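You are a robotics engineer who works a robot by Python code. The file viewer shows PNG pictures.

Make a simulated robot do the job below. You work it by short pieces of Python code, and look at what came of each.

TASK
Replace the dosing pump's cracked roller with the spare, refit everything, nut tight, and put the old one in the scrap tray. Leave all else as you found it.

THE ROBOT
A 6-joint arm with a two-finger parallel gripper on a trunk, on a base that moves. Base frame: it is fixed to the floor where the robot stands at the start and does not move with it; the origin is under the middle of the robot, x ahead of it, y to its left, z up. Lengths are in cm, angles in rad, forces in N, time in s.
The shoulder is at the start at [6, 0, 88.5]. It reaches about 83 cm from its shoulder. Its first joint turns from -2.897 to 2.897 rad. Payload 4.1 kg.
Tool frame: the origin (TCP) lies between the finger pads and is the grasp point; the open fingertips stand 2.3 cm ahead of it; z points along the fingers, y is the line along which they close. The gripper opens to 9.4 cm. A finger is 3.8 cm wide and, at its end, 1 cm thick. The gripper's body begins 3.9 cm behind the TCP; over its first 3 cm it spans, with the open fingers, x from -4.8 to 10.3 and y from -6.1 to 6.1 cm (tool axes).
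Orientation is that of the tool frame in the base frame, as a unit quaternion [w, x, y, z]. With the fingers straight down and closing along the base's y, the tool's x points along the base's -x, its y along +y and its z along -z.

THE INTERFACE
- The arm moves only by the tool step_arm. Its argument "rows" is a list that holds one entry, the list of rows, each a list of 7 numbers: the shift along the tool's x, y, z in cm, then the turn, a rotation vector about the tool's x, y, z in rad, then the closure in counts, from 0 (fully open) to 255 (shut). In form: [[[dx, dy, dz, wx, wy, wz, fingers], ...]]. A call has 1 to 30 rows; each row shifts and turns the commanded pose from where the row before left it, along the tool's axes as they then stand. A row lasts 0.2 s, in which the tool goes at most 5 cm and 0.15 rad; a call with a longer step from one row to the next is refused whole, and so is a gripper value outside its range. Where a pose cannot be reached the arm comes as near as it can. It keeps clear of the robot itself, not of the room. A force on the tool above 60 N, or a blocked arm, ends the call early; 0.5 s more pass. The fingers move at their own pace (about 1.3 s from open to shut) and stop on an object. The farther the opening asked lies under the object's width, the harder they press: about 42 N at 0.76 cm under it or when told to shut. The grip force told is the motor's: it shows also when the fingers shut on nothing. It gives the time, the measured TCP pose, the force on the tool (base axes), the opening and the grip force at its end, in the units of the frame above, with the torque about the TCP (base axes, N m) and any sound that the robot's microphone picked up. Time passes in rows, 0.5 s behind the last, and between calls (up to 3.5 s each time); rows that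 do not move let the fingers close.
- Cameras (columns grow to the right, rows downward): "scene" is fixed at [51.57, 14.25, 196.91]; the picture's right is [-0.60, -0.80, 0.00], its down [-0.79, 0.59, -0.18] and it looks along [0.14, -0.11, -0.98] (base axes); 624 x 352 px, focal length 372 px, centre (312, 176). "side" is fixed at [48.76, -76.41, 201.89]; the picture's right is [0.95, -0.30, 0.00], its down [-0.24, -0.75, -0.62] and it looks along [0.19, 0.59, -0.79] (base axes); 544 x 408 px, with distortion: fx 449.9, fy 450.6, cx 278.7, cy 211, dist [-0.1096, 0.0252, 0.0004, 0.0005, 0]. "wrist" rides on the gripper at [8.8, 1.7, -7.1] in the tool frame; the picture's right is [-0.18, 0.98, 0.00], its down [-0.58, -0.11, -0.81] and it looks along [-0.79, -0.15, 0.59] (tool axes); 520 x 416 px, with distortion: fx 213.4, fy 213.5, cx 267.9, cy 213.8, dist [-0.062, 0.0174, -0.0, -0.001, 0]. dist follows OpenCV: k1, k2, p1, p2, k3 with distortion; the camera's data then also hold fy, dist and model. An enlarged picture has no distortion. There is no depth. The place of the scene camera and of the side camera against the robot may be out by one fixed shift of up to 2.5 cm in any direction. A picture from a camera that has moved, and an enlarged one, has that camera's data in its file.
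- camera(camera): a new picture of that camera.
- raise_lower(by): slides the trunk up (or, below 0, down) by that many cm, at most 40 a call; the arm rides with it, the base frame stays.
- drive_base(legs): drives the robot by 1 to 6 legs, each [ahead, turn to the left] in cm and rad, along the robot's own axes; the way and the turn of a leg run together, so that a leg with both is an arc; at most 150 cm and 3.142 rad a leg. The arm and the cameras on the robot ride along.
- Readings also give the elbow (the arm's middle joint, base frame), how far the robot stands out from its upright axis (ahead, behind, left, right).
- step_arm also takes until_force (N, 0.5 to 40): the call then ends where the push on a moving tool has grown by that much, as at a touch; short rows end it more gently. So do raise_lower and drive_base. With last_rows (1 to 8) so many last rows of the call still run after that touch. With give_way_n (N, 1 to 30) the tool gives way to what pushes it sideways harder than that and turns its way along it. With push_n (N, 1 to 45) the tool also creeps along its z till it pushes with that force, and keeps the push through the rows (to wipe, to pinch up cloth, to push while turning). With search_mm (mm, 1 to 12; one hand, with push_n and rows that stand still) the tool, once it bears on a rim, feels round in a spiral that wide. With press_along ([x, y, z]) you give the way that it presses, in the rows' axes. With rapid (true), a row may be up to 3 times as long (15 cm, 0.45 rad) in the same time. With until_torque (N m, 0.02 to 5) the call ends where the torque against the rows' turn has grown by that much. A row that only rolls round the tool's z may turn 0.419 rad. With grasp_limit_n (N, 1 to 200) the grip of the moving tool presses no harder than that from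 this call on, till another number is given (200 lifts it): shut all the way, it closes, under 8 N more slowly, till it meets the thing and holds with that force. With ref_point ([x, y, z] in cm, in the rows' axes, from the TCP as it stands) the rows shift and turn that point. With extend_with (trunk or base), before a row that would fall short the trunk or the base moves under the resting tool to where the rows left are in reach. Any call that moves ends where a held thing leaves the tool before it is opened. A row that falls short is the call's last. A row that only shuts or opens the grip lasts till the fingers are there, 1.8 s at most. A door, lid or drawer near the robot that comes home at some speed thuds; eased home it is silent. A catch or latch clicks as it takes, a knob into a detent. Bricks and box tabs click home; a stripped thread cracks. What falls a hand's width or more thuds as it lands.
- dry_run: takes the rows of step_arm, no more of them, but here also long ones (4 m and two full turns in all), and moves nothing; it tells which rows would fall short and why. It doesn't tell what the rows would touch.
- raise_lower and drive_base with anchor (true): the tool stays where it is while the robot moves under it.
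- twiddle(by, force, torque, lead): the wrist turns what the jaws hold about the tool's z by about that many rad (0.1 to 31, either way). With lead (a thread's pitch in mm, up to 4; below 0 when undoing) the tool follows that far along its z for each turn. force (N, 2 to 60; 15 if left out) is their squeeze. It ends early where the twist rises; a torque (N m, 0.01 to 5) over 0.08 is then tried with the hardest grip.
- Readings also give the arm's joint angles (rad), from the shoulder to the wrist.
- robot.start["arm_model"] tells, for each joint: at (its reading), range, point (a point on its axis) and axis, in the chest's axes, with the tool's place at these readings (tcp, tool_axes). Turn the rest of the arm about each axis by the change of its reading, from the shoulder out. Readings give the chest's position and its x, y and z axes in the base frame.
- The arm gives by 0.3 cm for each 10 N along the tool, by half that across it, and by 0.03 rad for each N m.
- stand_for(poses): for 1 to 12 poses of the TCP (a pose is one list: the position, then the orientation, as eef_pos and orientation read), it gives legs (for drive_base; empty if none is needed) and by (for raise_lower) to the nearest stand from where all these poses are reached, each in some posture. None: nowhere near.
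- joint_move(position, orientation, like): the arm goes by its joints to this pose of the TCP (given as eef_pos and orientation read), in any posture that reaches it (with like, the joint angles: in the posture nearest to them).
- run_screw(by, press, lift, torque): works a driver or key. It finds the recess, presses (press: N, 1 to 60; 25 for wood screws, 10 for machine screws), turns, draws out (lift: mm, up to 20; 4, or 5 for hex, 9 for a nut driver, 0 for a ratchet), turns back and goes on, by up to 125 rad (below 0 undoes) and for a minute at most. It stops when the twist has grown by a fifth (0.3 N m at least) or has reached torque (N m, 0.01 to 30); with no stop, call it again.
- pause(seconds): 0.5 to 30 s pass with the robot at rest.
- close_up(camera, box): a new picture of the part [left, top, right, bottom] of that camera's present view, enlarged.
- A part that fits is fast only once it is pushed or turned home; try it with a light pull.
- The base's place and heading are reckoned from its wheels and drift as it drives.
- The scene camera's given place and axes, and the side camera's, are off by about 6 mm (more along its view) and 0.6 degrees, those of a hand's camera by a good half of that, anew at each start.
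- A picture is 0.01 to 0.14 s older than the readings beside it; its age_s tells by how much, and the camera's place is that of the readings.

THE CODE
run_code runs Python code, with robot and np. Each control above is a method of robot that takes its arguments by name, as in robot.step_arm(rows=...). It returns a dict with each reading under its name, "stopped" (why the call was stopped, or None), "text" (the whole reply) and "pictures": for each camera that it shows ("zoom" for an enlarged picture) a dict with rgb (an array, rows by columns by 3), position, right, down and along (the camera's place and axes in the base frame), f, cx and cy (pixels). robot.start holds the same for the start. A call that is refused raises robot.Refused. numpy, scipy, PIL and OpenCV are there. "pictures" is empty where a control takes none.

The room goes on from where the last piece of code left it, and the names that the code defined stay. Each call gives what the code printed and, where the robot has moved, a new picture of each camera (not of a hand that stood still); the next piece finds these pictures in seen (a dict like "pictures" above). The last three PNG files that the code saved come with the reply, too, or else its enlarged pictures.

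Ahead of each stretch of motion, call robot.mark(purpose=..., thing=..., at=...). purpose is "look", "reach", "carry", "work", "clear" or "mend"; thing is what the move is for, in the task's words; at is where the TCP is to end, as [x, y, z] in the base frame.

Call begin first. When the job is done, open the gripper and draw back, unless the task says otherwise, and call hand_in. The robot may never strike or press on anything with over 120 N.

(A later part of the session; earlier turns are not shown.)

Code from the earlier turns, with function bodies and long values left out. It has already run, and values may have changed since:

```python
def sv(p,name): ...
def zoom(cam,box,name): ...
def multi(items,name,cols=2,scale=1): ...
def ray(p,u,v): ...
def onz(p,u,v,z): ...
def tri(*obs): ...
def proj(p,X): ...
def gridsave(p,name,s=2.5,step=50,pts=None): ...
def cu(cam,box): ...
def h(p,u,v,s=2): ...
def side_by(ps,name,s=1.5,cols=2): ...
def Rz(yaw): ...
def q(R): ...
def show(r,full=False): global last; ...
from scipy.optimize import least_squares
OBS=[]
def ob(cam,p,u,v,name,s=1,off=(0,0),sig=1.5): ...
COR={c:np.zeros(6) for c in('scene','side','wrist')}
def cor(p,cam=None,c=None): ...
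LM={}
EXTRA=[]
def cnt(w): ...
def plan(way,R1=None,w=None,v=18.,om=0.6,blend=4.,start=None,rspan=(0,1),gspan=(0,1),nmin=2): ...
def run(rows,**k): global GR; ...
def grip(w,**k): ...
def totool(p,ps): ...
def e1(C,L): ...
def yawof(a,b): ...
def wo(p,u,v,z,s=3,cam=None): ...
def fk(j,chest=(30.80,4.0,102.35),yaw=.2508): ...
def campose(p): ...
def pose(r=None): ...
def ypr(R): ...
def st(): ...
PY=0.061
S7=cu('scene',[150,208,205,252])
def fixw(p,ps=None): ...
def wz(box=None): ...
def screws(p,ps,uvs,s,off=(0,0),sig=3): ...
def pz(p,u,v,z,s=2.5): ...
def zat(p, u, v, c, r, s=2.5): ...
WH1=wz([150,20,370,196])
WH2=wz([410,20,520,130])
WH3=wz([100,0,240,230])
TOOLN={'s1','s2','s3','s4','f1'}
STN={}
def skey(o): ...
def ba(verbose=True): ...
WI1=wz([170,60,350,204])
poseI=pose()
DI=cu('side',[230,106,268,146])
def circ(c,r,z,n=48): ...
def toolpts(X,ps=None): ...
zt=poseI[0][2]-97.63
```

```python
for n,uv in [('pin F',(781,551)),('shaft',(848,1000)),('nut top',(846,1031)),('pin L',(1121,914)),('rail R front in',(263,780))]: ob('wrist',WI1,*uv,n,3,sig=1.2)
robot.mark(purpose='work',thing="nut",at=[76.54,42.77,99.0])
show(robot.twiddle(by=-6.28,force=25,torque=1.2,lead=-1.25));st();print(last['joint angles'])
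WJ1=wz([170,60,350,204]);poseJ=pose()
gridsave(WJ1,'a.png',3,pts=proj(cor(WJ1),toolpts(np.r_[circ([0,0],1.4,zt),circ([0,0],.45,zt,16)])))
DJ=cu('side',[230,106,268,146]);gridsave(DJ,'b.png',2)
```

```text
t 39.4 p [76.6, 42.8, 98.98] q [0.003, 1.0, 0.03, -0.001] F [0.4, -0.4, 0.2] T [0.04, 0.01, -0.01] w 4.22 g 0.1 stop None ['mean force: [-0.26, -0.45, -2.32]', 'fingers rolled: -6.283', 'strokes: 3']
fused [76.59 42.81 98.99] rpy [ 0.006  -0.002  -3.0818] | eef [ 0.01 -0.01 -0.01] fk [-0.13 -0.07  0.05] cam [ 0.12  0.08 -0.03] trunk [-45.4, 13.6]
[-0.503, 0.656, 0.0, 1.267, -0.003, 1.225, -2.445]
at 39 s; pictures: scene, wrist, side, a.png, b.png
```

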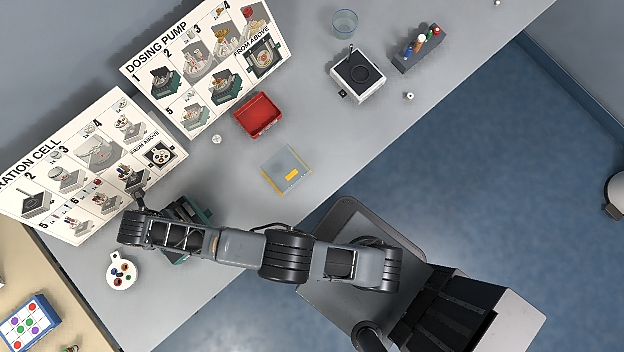

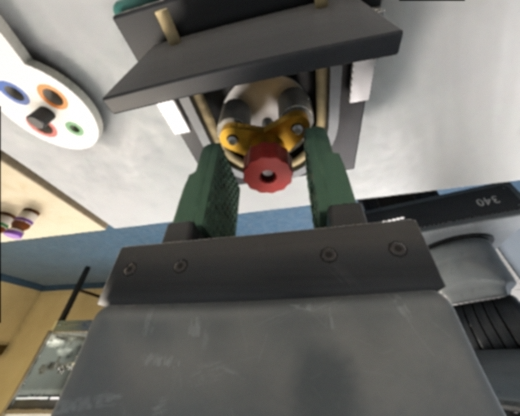

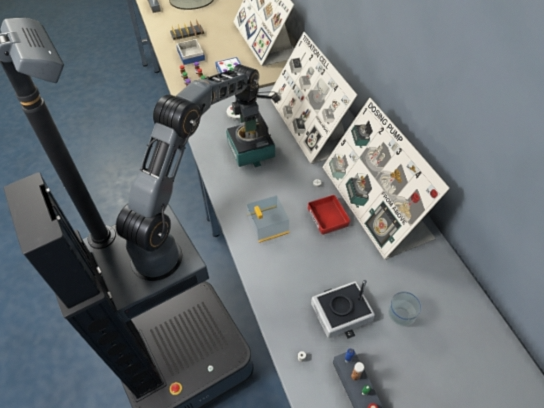

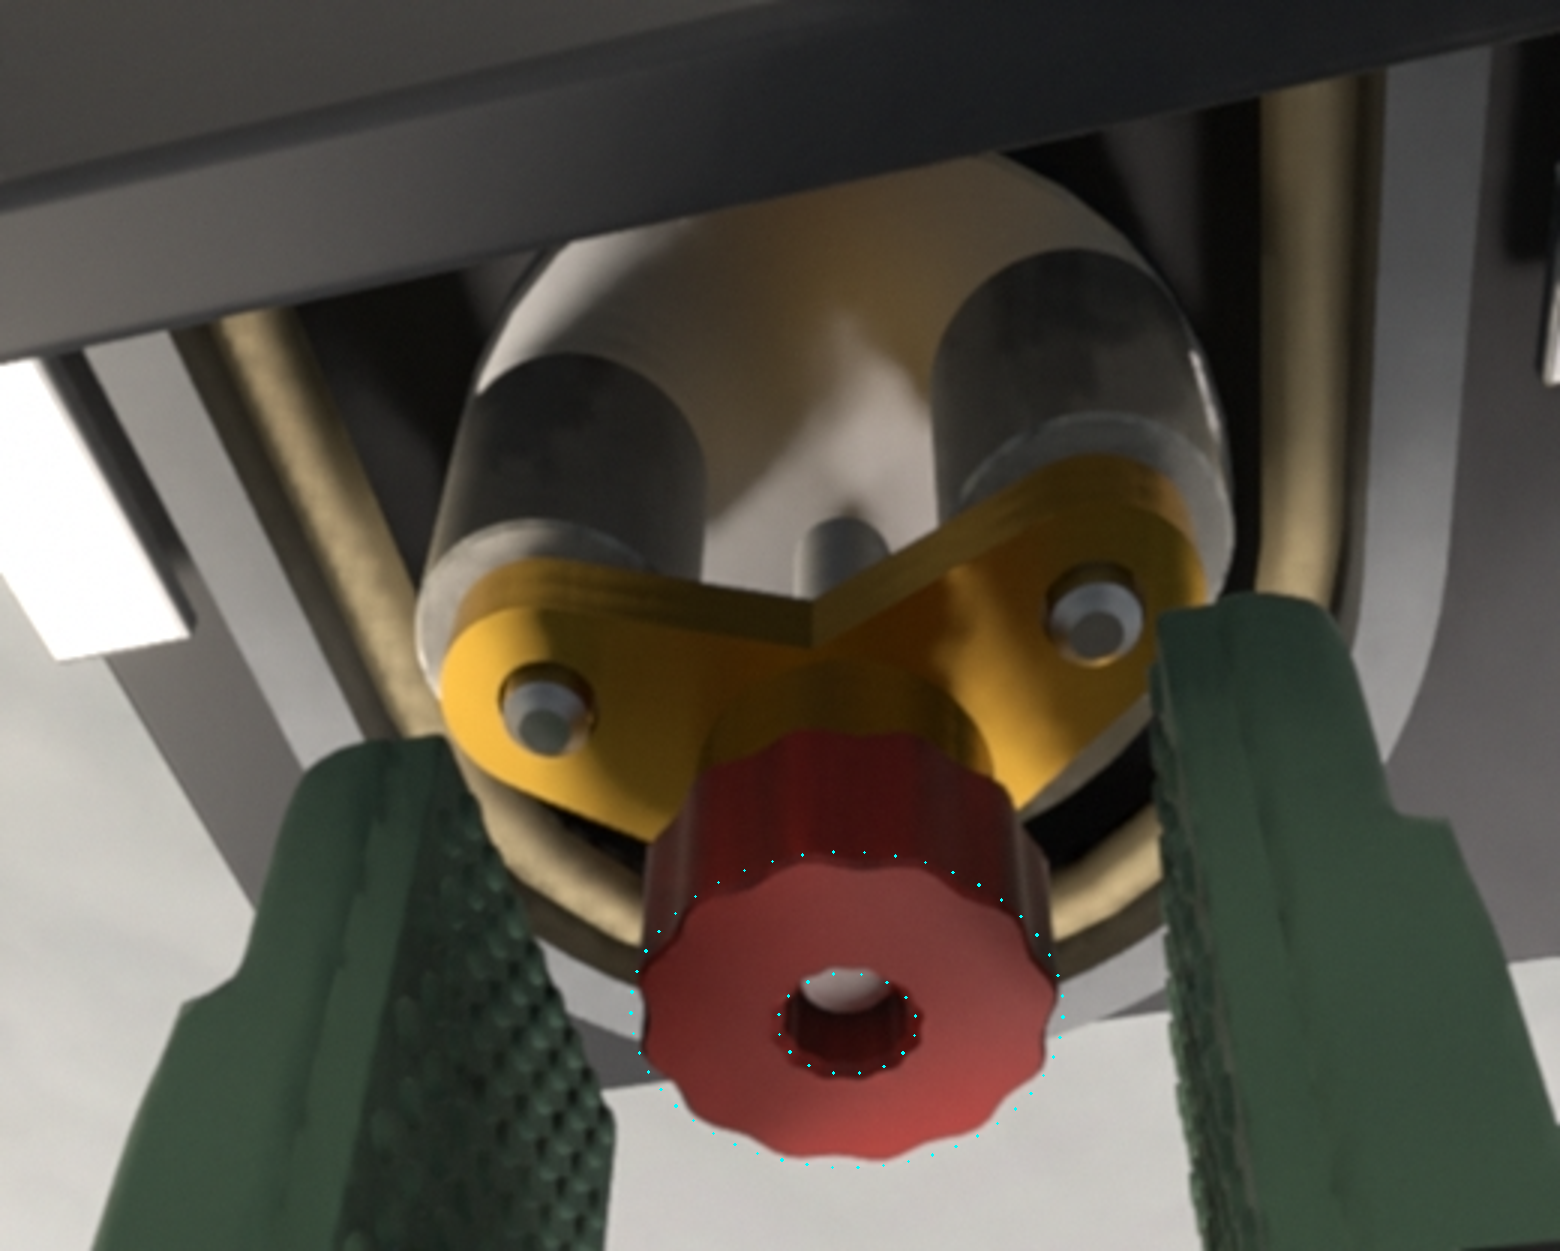

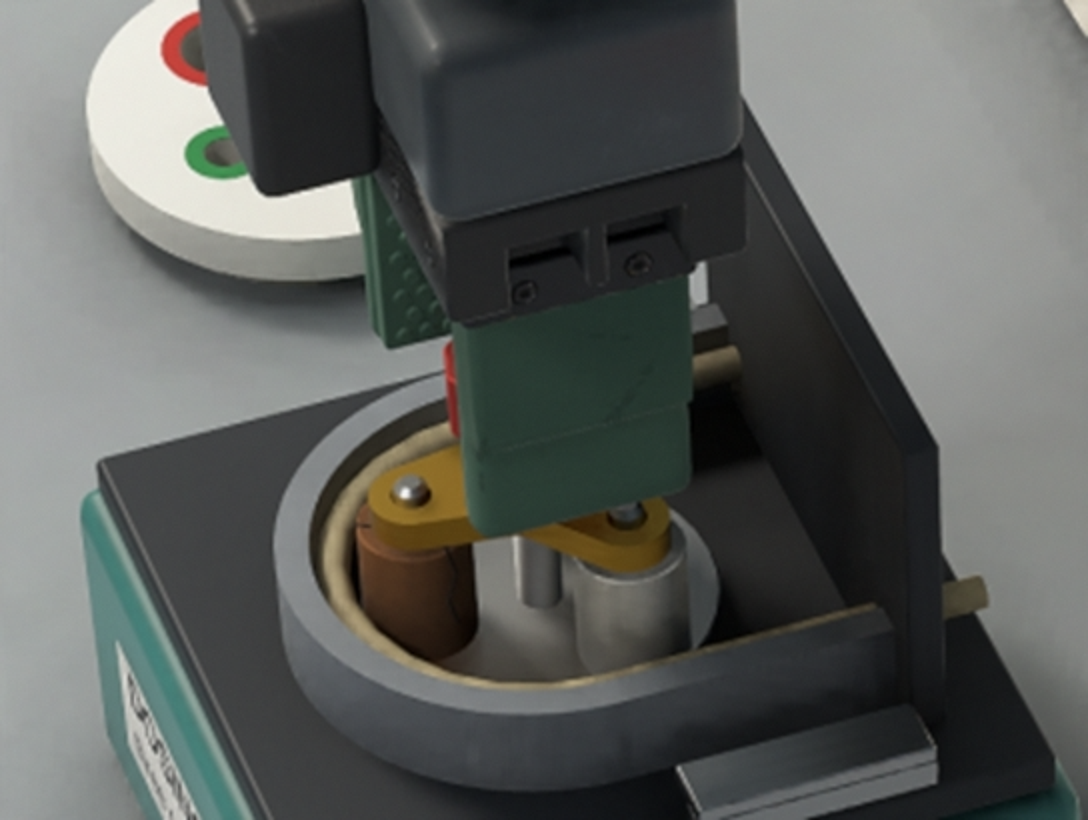

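```python
for n,uv in [('pin R',(1097,634)),('pin L',(547,732))]: ob('wrist',WJ1,*uv,n,3,sig=1.2)
WJ2=wz([90,0,420,200]);WJ3=wz([0,50,110,150])
robot.mark(purpose='work',thing="nut",at=[76.54,42.77,99.8])
show(robot.twiddle(by=-31,force=15,torque=0.6,lead=-1.25));st();print(last['joint angles'])
WK1=wz([170,60,350,204]);poseK=pose()
gridsave(WK1,'a.png',3,pts=proj(cor(WK1),toolpts(np.r_[circ([0,0],1.4,zt),circ([0,0],.45,zt,16)])))
DK=cu('side',[230,106,268,146]);gridsave(DK,'b.png',2);side_by([WJ2,WJ3],'c.png',1.5)
```

```text
t 95.0 p [76.47, 42.88, 99.84] q [0.003, 0.992, 0.128, 0.006] F [-0.1, 0.5, -0.1] T [0.01, -0.03, 0.0] w 2.66 g 12.3 stop it has come off its thread and is still held ['fingers rolled: -22.166', 'strokes: 8', 'stopped: it has come off its thread and is still held']
fused [76.56 42.88 99.92] rpy [ 0.0063  0.0096 -2.8863] | eef [-0.09 -0.   -0.08] fk [-0.05 -0.04  0.07] cam [0.14 0.04 0.01] trunk [-45.4, 13.6]
[-0.506, 0.644, 0.0, 1.258, -0.01, 1.234, -2.635]
at 95 s; pictures: scene, wrist, side, a.png, b.png, c.png
```

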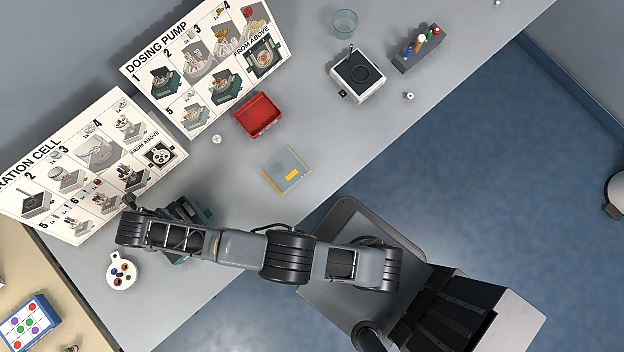

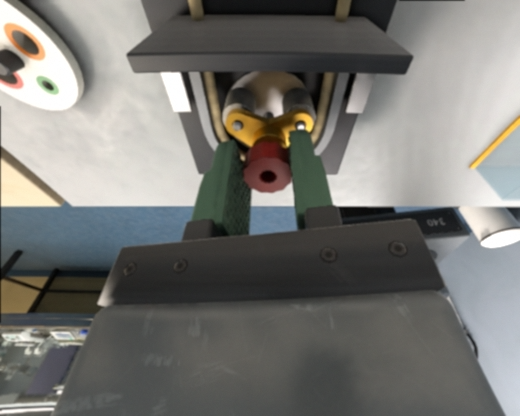

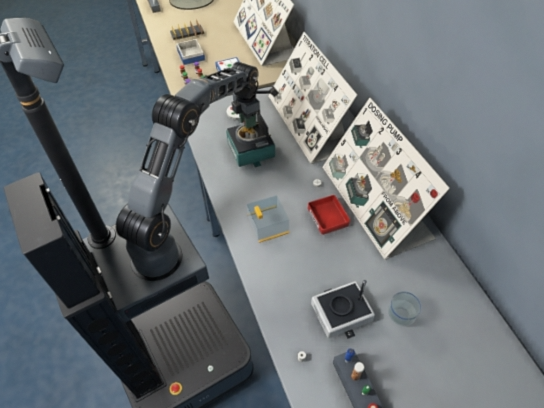

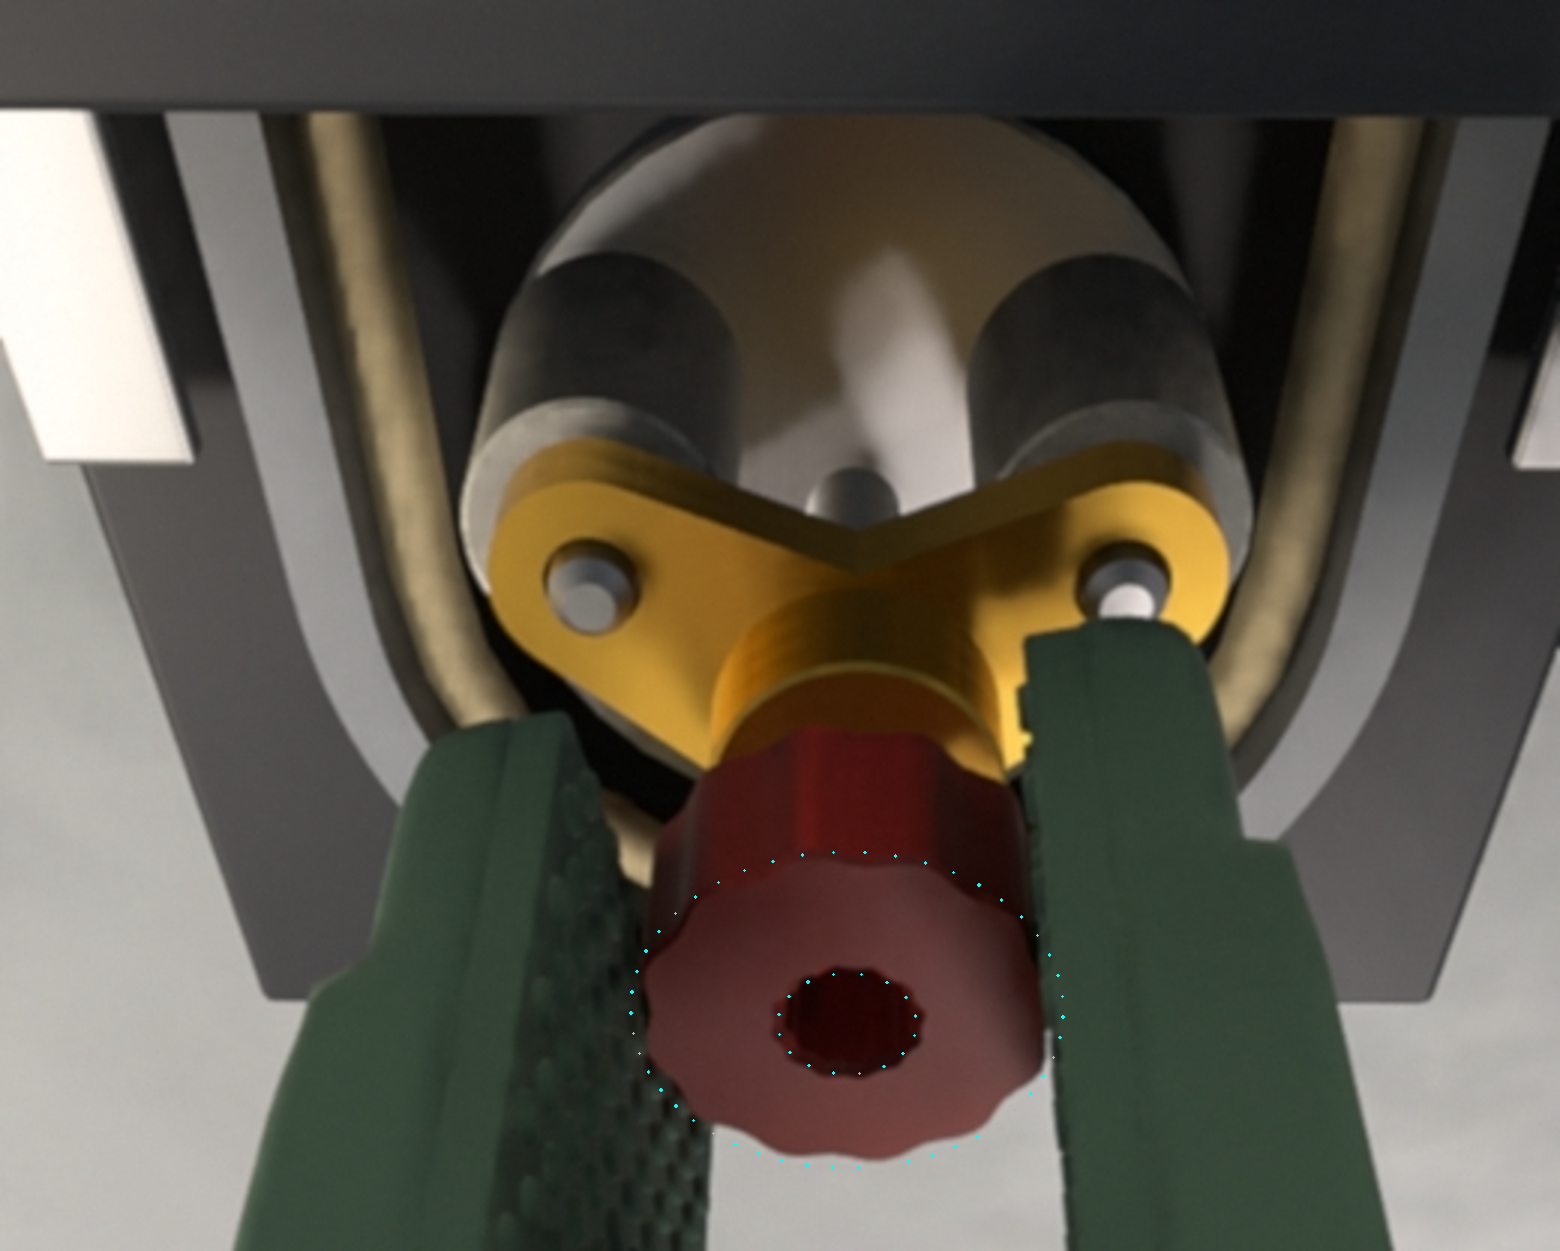

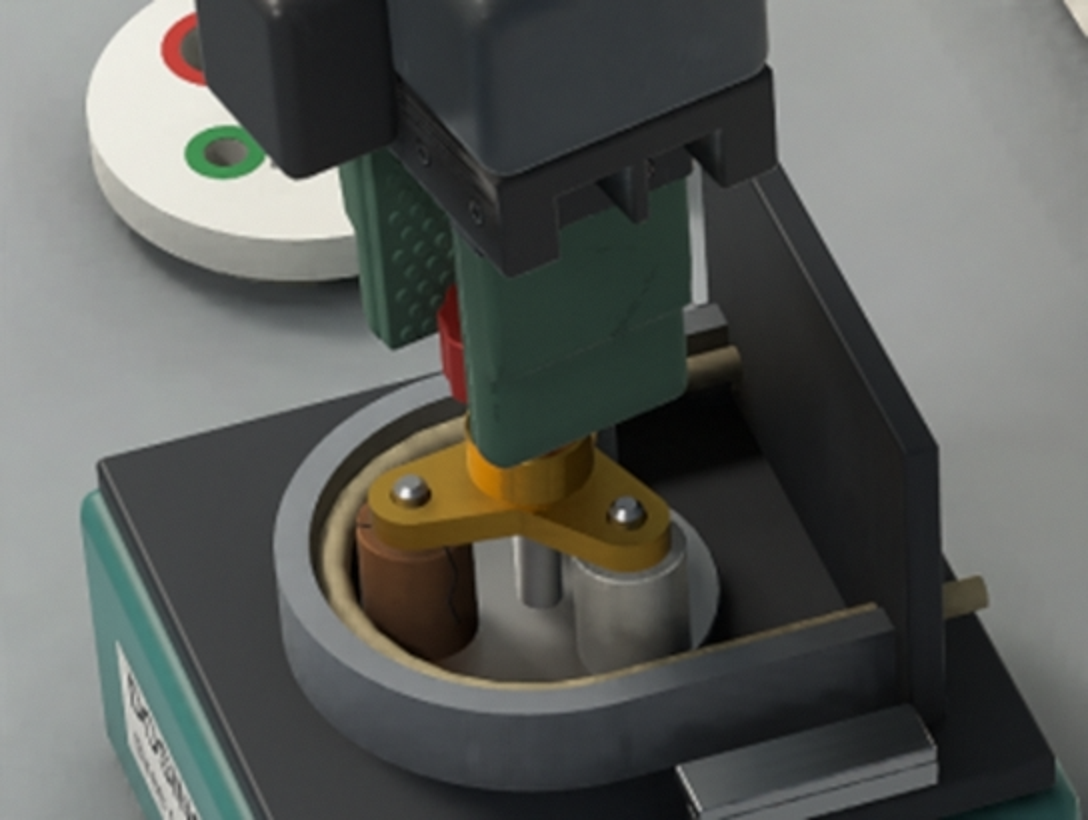

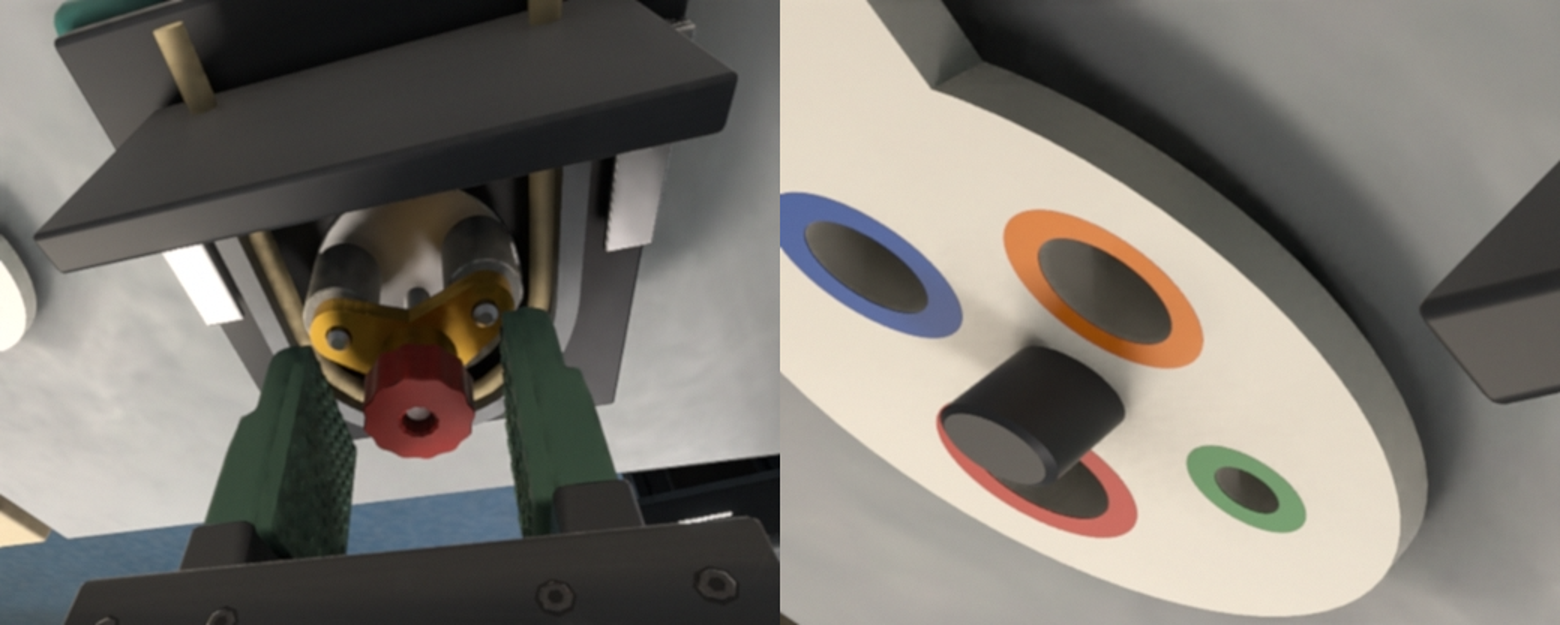

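```python
for n,uv,sg in [('wall top L back',(36,237),1.5),('wall top R back',(737,75),1.5),('wall top R front',(724,131),1.5),('rail R front in',(608,250),1.),('deck FR',(613,403),2)]: ob('wrist',WJ2,*uv,n,1.5,sig=sg)
ob('wrist',WJ3,1106,292,'orange',1.5,(780,0))
for n,uv in [('pin R',(1125,604)),('pin L',(590,608)),('rail R front in',(1514,467)),('deck FR',(1430,1001)),('deck FL',(266,998))]: ob('wrist',WK1,*uv,n,3,sig=1.2 if n[0]=='p' else 2.5)
GR=255.
robot.mark(purpose='carry',thing="nut",at=[67,27,87.5])
p=pose()[0]
rows=plan([p+[0,0,3.5],[67,27,101],[67,27,88.3]],Rz(np.pi/2+PY),v=14,om=.7,blend=[1.7,5],rspan=(.08,.92))
d=robot.dry_run(rows=[rows])['text'];print(len(rows),d)
if d.startswith('every'):
    run(rows,grasp_limit_n=20);st()
    if not last['stopped']:
        run(plan([pose()[0]+[0,0,-1.4]],v=1.2),until_force=3);st()
    WL1=wz([170,60,350,204]);gridsave(WL1,'a.png',2,pts=proj(cor(WL1),toolpts(np.r_[circ([0,0],1.4,zt),circ([0,0],.45,zt,16)])))
    S8=cu('scene',[150,208,205,252]);D8=cu('side',[230,116,268,146]);side_by([S8,D8,cu('side',[205,140,275,200])],'b.png',1.5)
```

```text
17 every row is in reach
t 98.9 p [67.06, 26.98, 88.5] q [0.0, 0.729, -0.685, 0.001] F [0.8, 0.6, 0.5] T [-0.01, -0.02, 0.0] w 2.66 g 20.5 stop None ["joints allow a turn about the tool's z of: [4.014, -1.92]"]
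fused [67.03 26.91 88.47] rpy [-0.0022  0.0027  1.6326] | eef [0.03 0.07 0.03] fk [-0.09 -0.03  0.01] cam [ 0.06 -0.05 -0.05] trunk [-45.4, 13.6]
t 100.8 p [66.9, 27.03, 87.56] q [0.001, 0.729, -0.685, 0.002] F [-0.4, -0.3, 1.0] T [0.0, -0.02, 0.02] w 2.66 g 20.3 stop stopped in row 7: the force on the tool changed by as much as was asked; the commanded pose now lies on the row's line, as far along as the tool got ["joints allow a turn about the tool's z of: [4.014, -1.92]", "stopped in row 7: the force on the tool changed by as much as was asked; the commanded pose now lies on the row's line, as far along as the tool got"]
fused [66.95 26.94 87.52] rpy [-0.0025  0.003   1.6331] | eef [-0.05  0.09  0.04] fk [-0.01 -0.01  0.02] cam [ 0.07 -0.09 -0.07] trunk [-45.4, 13.6]
at 101 s; pictures: scene, wrist, side, a.png, b.png
```

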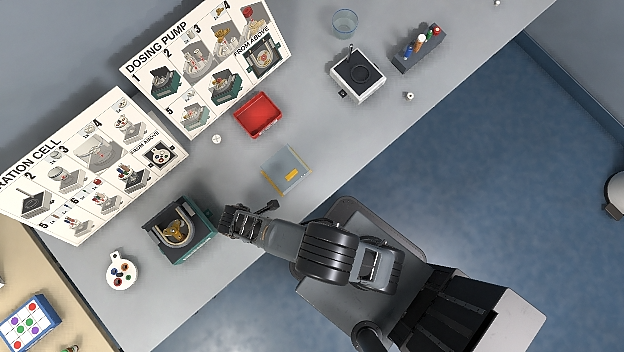

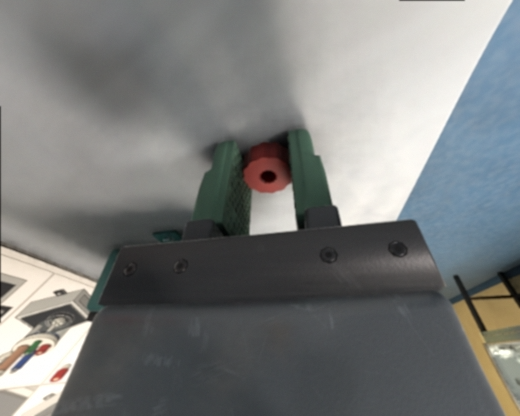

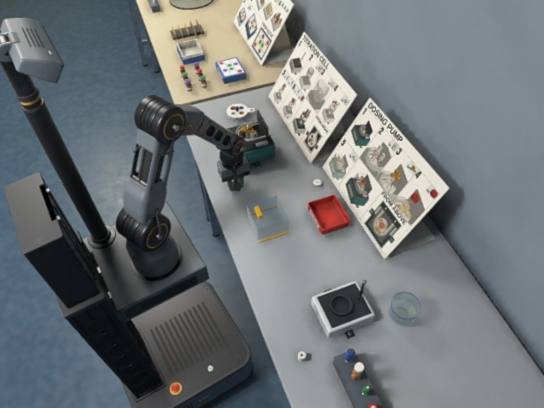

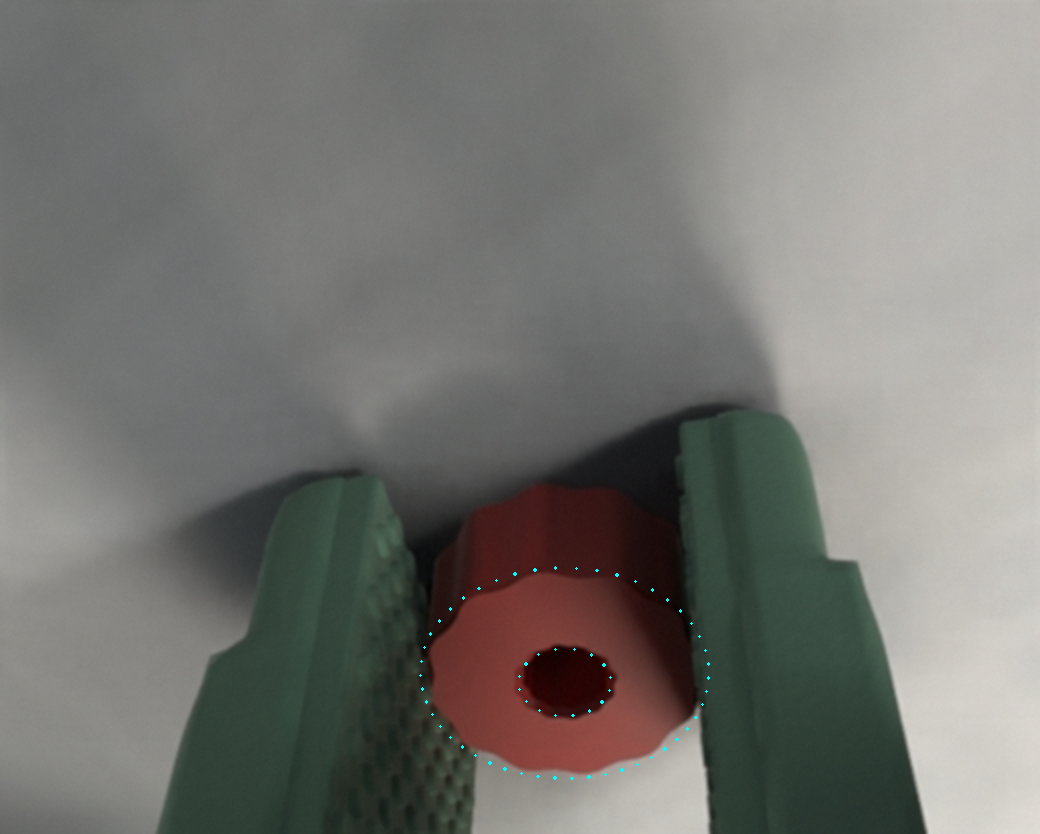

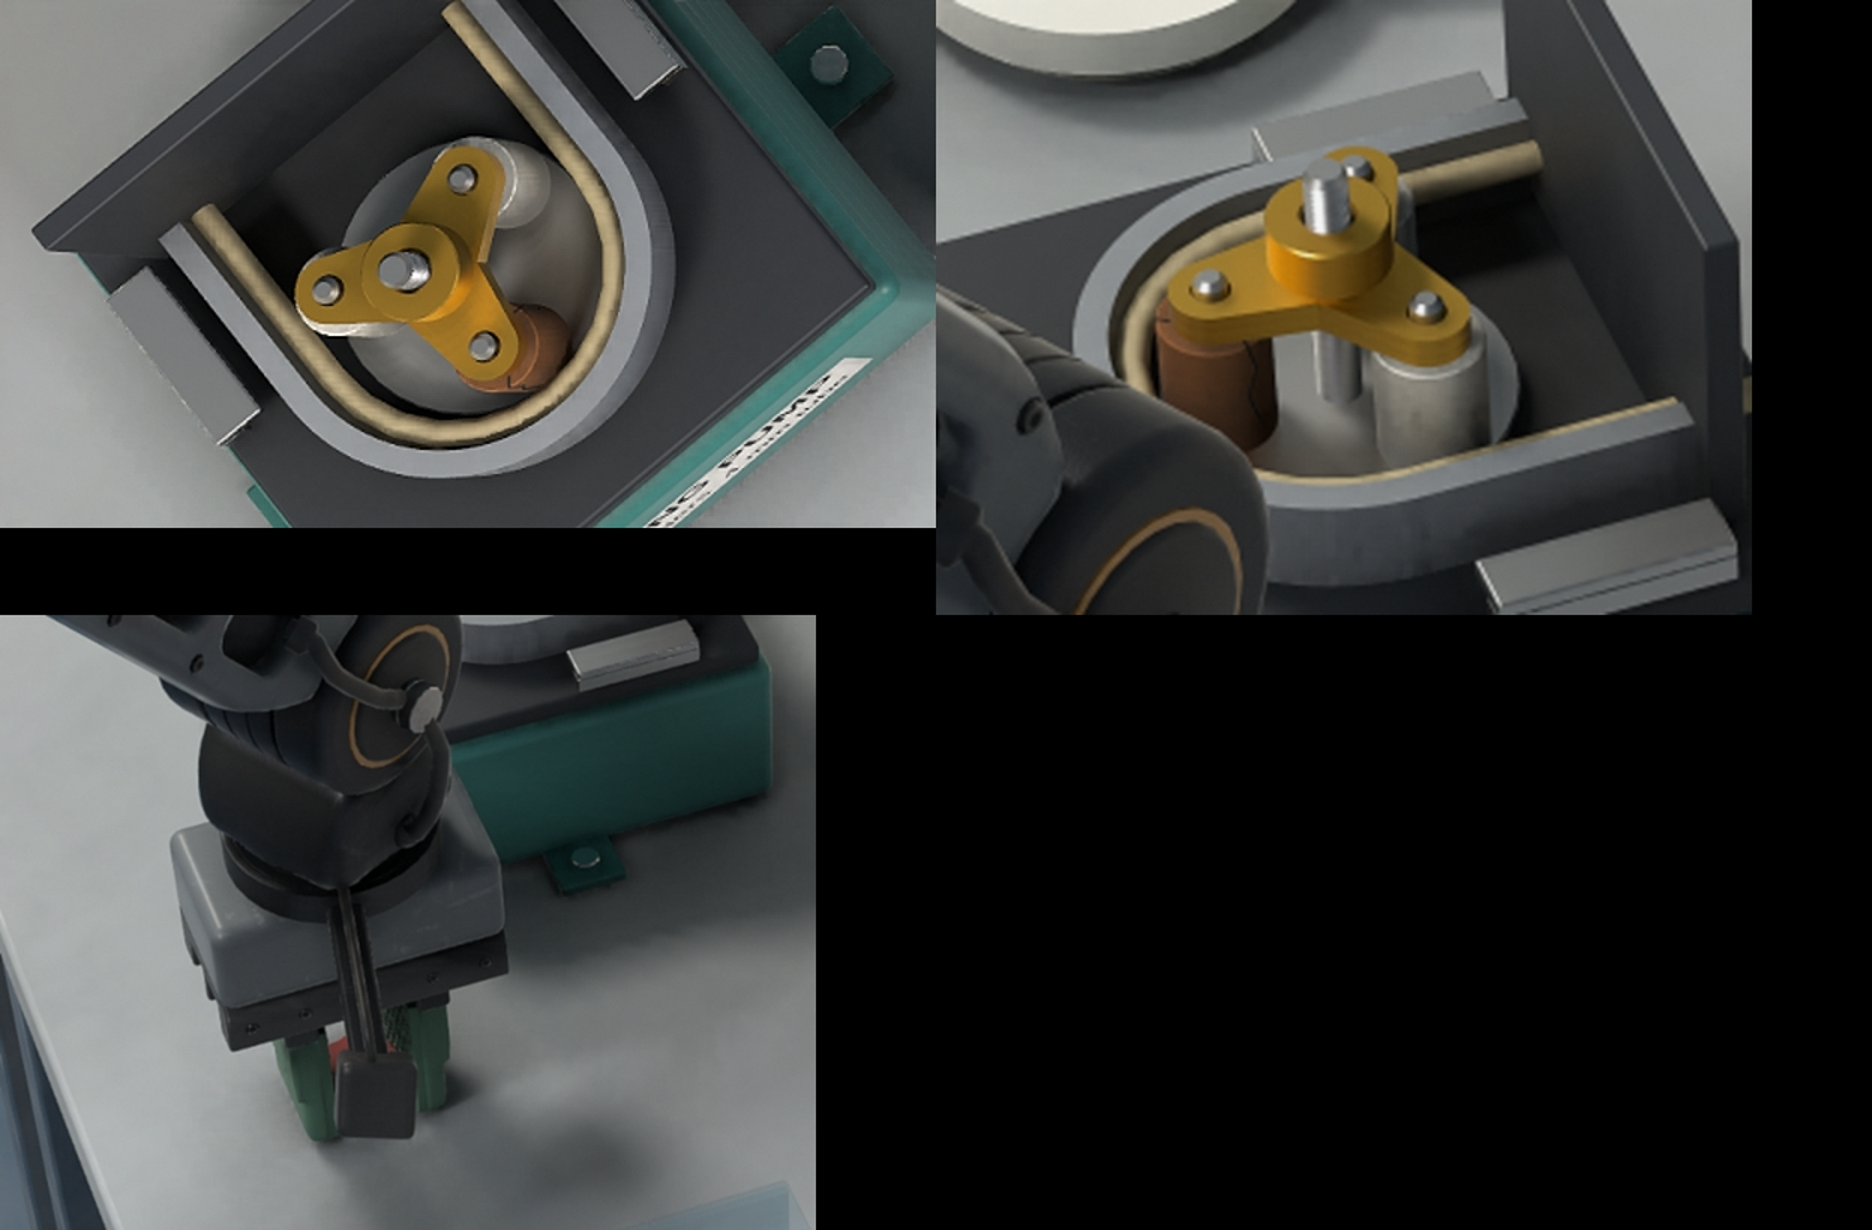

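```python
poseNut=pose()
ob('scene',S8,323,291,'pin L',1.5);ob('side',D8,1355,163,'pin L',1.5,(936,0))
OBS[:]=[o for o in OBS if not(o[1] is S7 and o[4]=='pin L')]
def e2(C,L):
    P=np.array([L[k] for k in('pin F','pin R','pin L')])
    return np.r_[(P[:,2]-P[:,2].mean())/.01,(P.mean(0)-L['shaft'])[:2]/.01]
EXTRA[:]=[e1,e2];ba()
for k in('nut top','shaft','pin F','pin R','pin L','race LB in','rail R front in','deck FR','spare','plate notch'): print(k,LM[k].round(3))
C0=np.r_[LM['shaft'][:2],0];ZP=LM['pin F'][2]
robot.mark(purpose='clear',thing="nut",at=pose()[0].round(2).tolist())
grip(3.8);WL2=wz([170,60,350,204]);poseNut2=pose()
robot.mark(purpose='reach',thing="rotor plate",at=(C0+[0,0,ZP+2.42]).round(2).tolist())
p=pose()[0]
run(plan([[p[0],p[1],102.5],C0+[0,0,103],C0+[0,0,ZP+3.2]],Rz(PY),v=15,om=.7,blend=[5,2],rspan=(.15,.88)));st()
def shot(name='a.png',pts=None,box=[170,60,350,204],s=3):
    W=wz(box);gridsave(W,name,s,pts=None if pts is None else proj(cor(W),pts));return W
def pumppts(): return np.r_[circ(LM['pin F'],.16,ZP,12),circ(LM['pin R'],.16,ZP,12),circ(LM['pin L'],.16,ZP,12),circ(C0,.3,LM['shaft'][2],16),circ(C0,4.6,LM['race LB in'][2],90),circ(C0,3.95,LM['race LB in'][2],90)]
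WM=shot(pts=pumppts());poseM=pose()
DM=cu('side',[230,106,268,146]);gridsave(DM,'b.png',2)
```

```text
{'scene': array([-0.5807, -0.2528, -0.741 , -0.01  ,  0.0034,  0.0049]), 'side': array([ 0.9371, -0.6849,  1.2779,  0.0018, -0.001 ,  0.0017]), 'wrist': array([ 0.0263,  0.4233,  0.5701, -0.0057, -0.0027, -0.0016])} [0.0171 0.0718 0.0719 0.0019 0.0013 0.001 ]
[(array([ 68.1,  42.2, 100.9]), array([ 0.043, -0.048,  0.016])), (array([ 72.9,  42.8, 105.8]), array([-0.002,  0.029,  0.018])), (array([ 73.4,  42.5, 100.8]), array([-0.001,  0.021,  0.016])), (array([ 76.6,  43. , 101.8]), array([-0.025,  0.048, -0.01 ])), (array([ 80.2,   0.8, 129.2]), array([-0.001, -0.01 , -0.013])), (array([76.4, 42.8, 98.8]), array([ 0.012, -0.038,  0.021])), (array([76.6, 42.8, 99. ]), array([ 0.006, -0.004, -0.017])), (array([76.6, 42.9, 99.9]), array([ 0.021,  0.004, -0.008]))]
big []
nut top [76.504 42.804 97.628]
shaft [76.52  42.799 97.317]
pin F [74.322 42.667 95.604]
pin R [77.743 40.964 95.599]
pin L [77.493 44.761 95.607]
race LB in [81.256 47.117 93.731]
rail R front in [77.525 37.408 92.732]
deck FR [70.828 35.696 91.862]
spare [ 68.508 -36.882  87.38 ]
plate notch [76.027 41.721 95.315]
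t 101.5 p [67.08, 26.93, 87.45] q [0.001, 0.729, -0.685, 0.002] F [0.7, -0.2, -0.3] T [-0.03, 0.0, 0.0] w 3.83 g 0.0 stop None ['mean force: [-0.11, 0.19, 0.14]', "joints allow a turn about the tool's z of: [4.014, -1.92]"]
t 105.7 p [76.52, 42.97, 98.9] q [0.0, -0.033, 0.999, 0.0] F [0.1, -0.6, 0.5] T [-0.02, -0.02, 0.0] w 3.83 g 0.0 stop None ["joints allow a turn about the tool's z of: [2.269, -3.665]"]
fused [76.5  42.89 98.88] rpy [-0.0022 -0.0014  0.0658] | eef [0.02 0.08 0.02] fk [ 0.02 -0.09  0.03] cam [-0.04  0.01 -0.05] trunk [-45.4, 13.6]
at 106 s; pictures: scene, wrist, side, a.png, b.png
```

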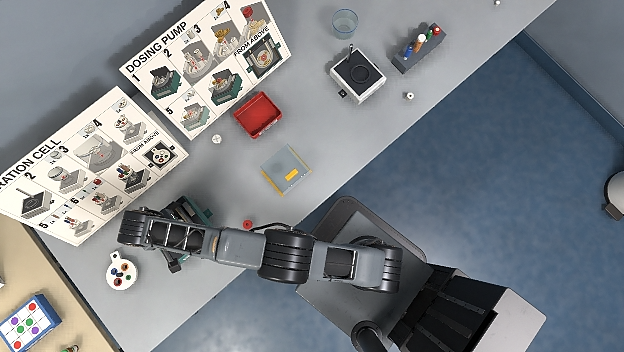

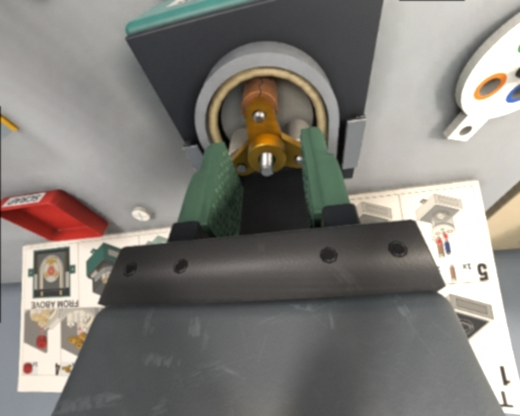

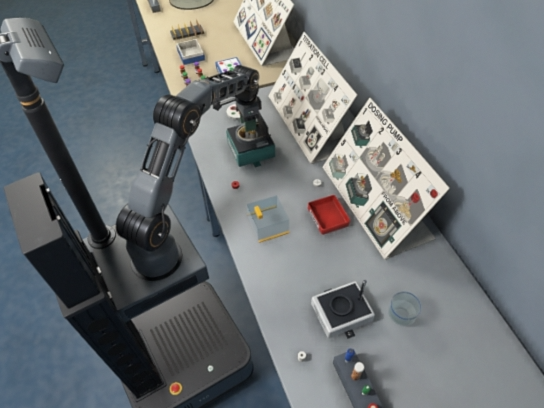

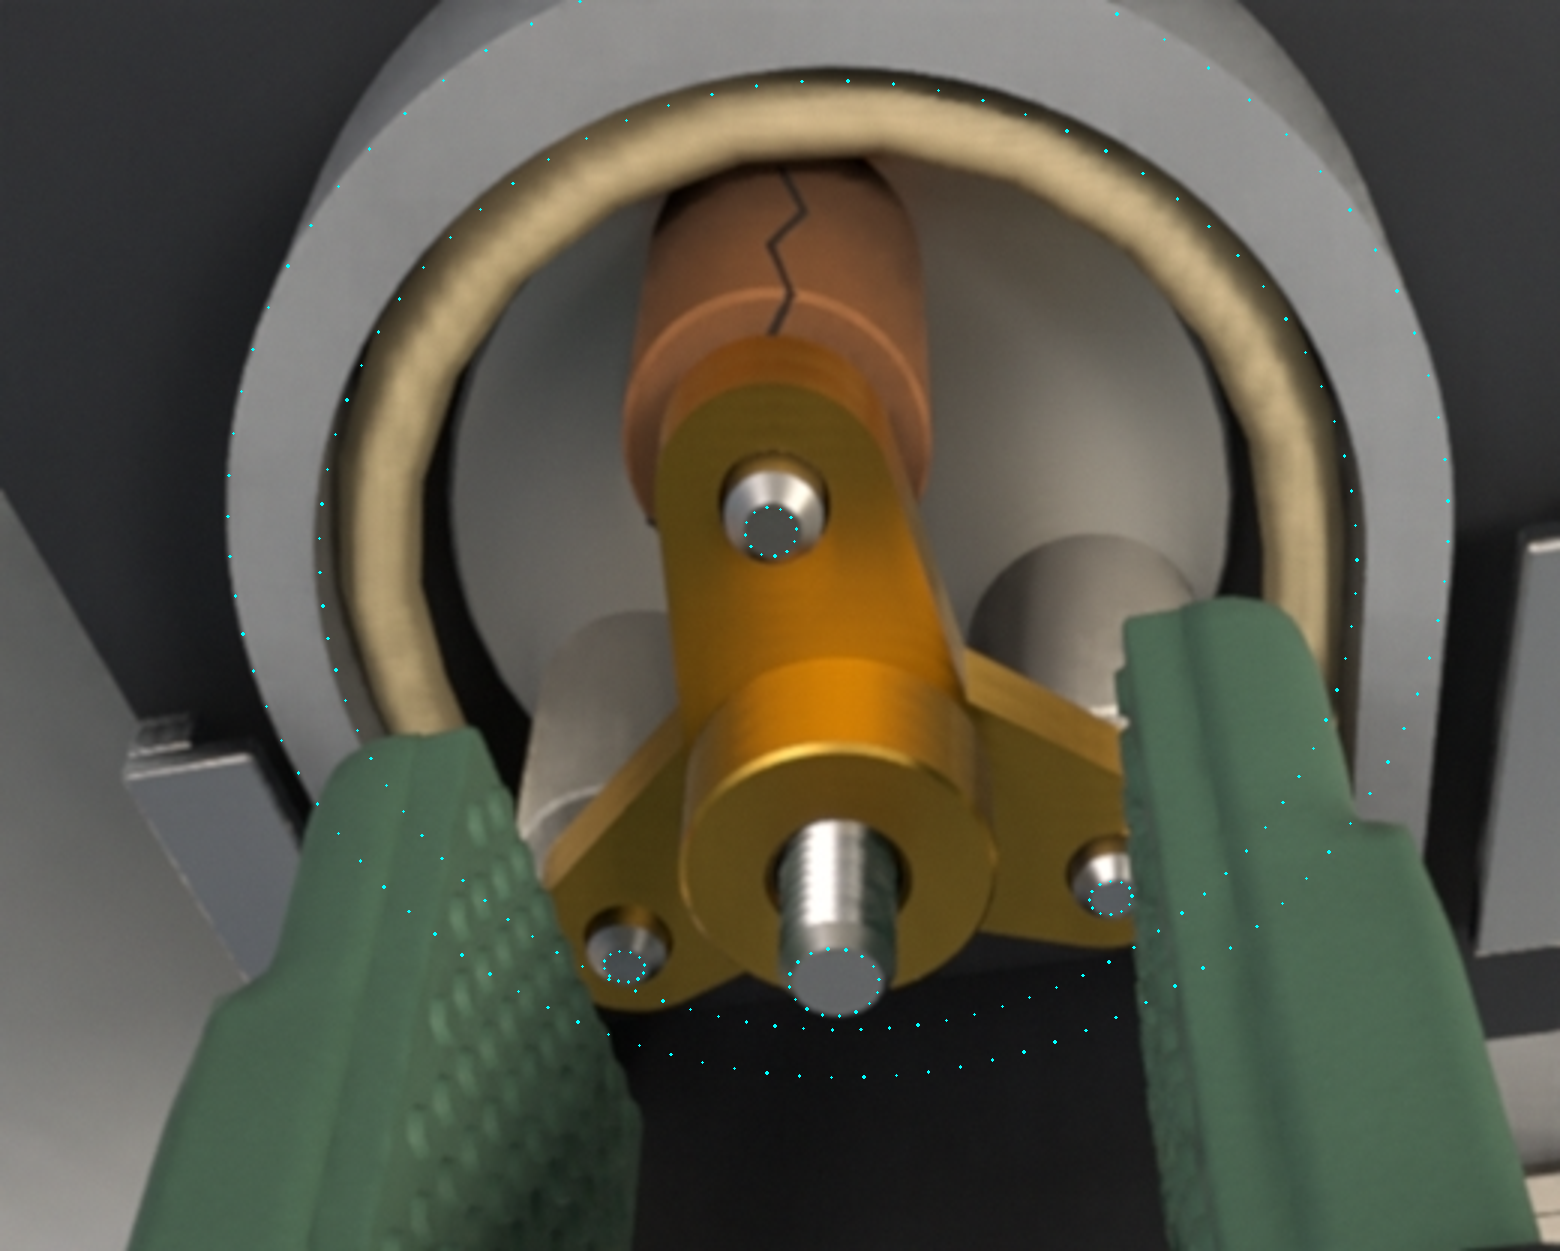

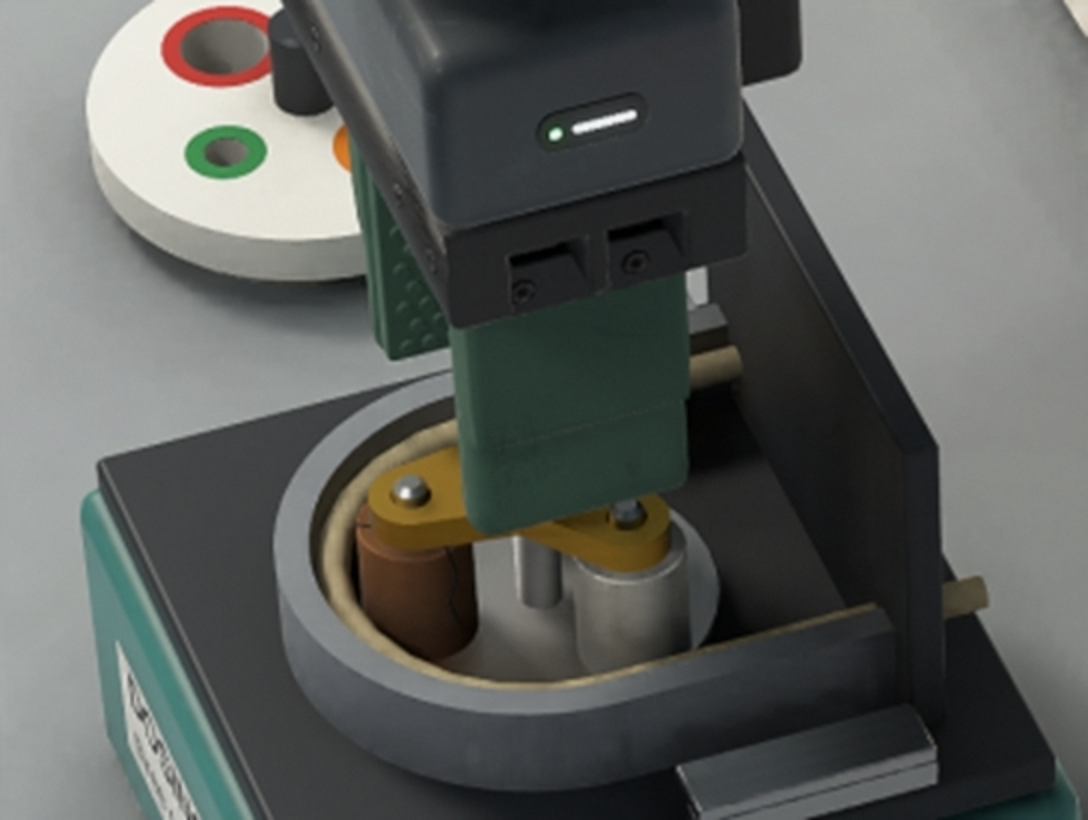

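```python
run(plan([C0+[0,0,98.0]],Rz(PY),3.0,v=2.4),until_force=4);st()
WN0=shot('a.png',pumppts(),s=2)
if not last['stopped']:
    run([[0,0,0,0,0,0,255]],grasp_limit_n=25);st()
WN=shot('b.png',pumppts());poseN=pose()
```

```text
t 107.0 p [76.48, 42.8, 97.91] q [-0.004, -0.031, 1.0, 0.001] F [0.0, -0.2, 0.1] T [-0.04, 0.02, -0.01] w 3.04 g 0.1 stop None ["joints allow a turn about the tool's z of: [2.269, -3.665]"]
fused [76.5  42.78 97.97] rpy [0.0032 0.0069 0.0616] | eef [-0.02  0.02 -0.06] fk [ 0.01 -0.08  0.06] cam [0.01 0.06 0.  ] trunk [-45.4, 13.6]
t 107.8 p [76.48, 42.8, 97.92] q [-0.004, -0.031, 1.0, 0.001] F [-0.2, -0.4, 0.0] T [0.03, -0.01, 0.01] w 2.14 g 23.9 stop None ['mean force: [0.08, -0.3, -0.01]', "joints allow a turn about the tool's z of: [2.269, -3.665]"]
fused [76.5  42.78 97.98] rpy [0.0028 0.0071 0.0616] | eef [-0.02  0.02 -0.06] fk [ 0.01 -0.08  0.06] cam [0.01 0.06 0.  ] trunk [-45.4, 13.6]
at 108 s; pictures: scene, wrist, side, a.png, b.png
```

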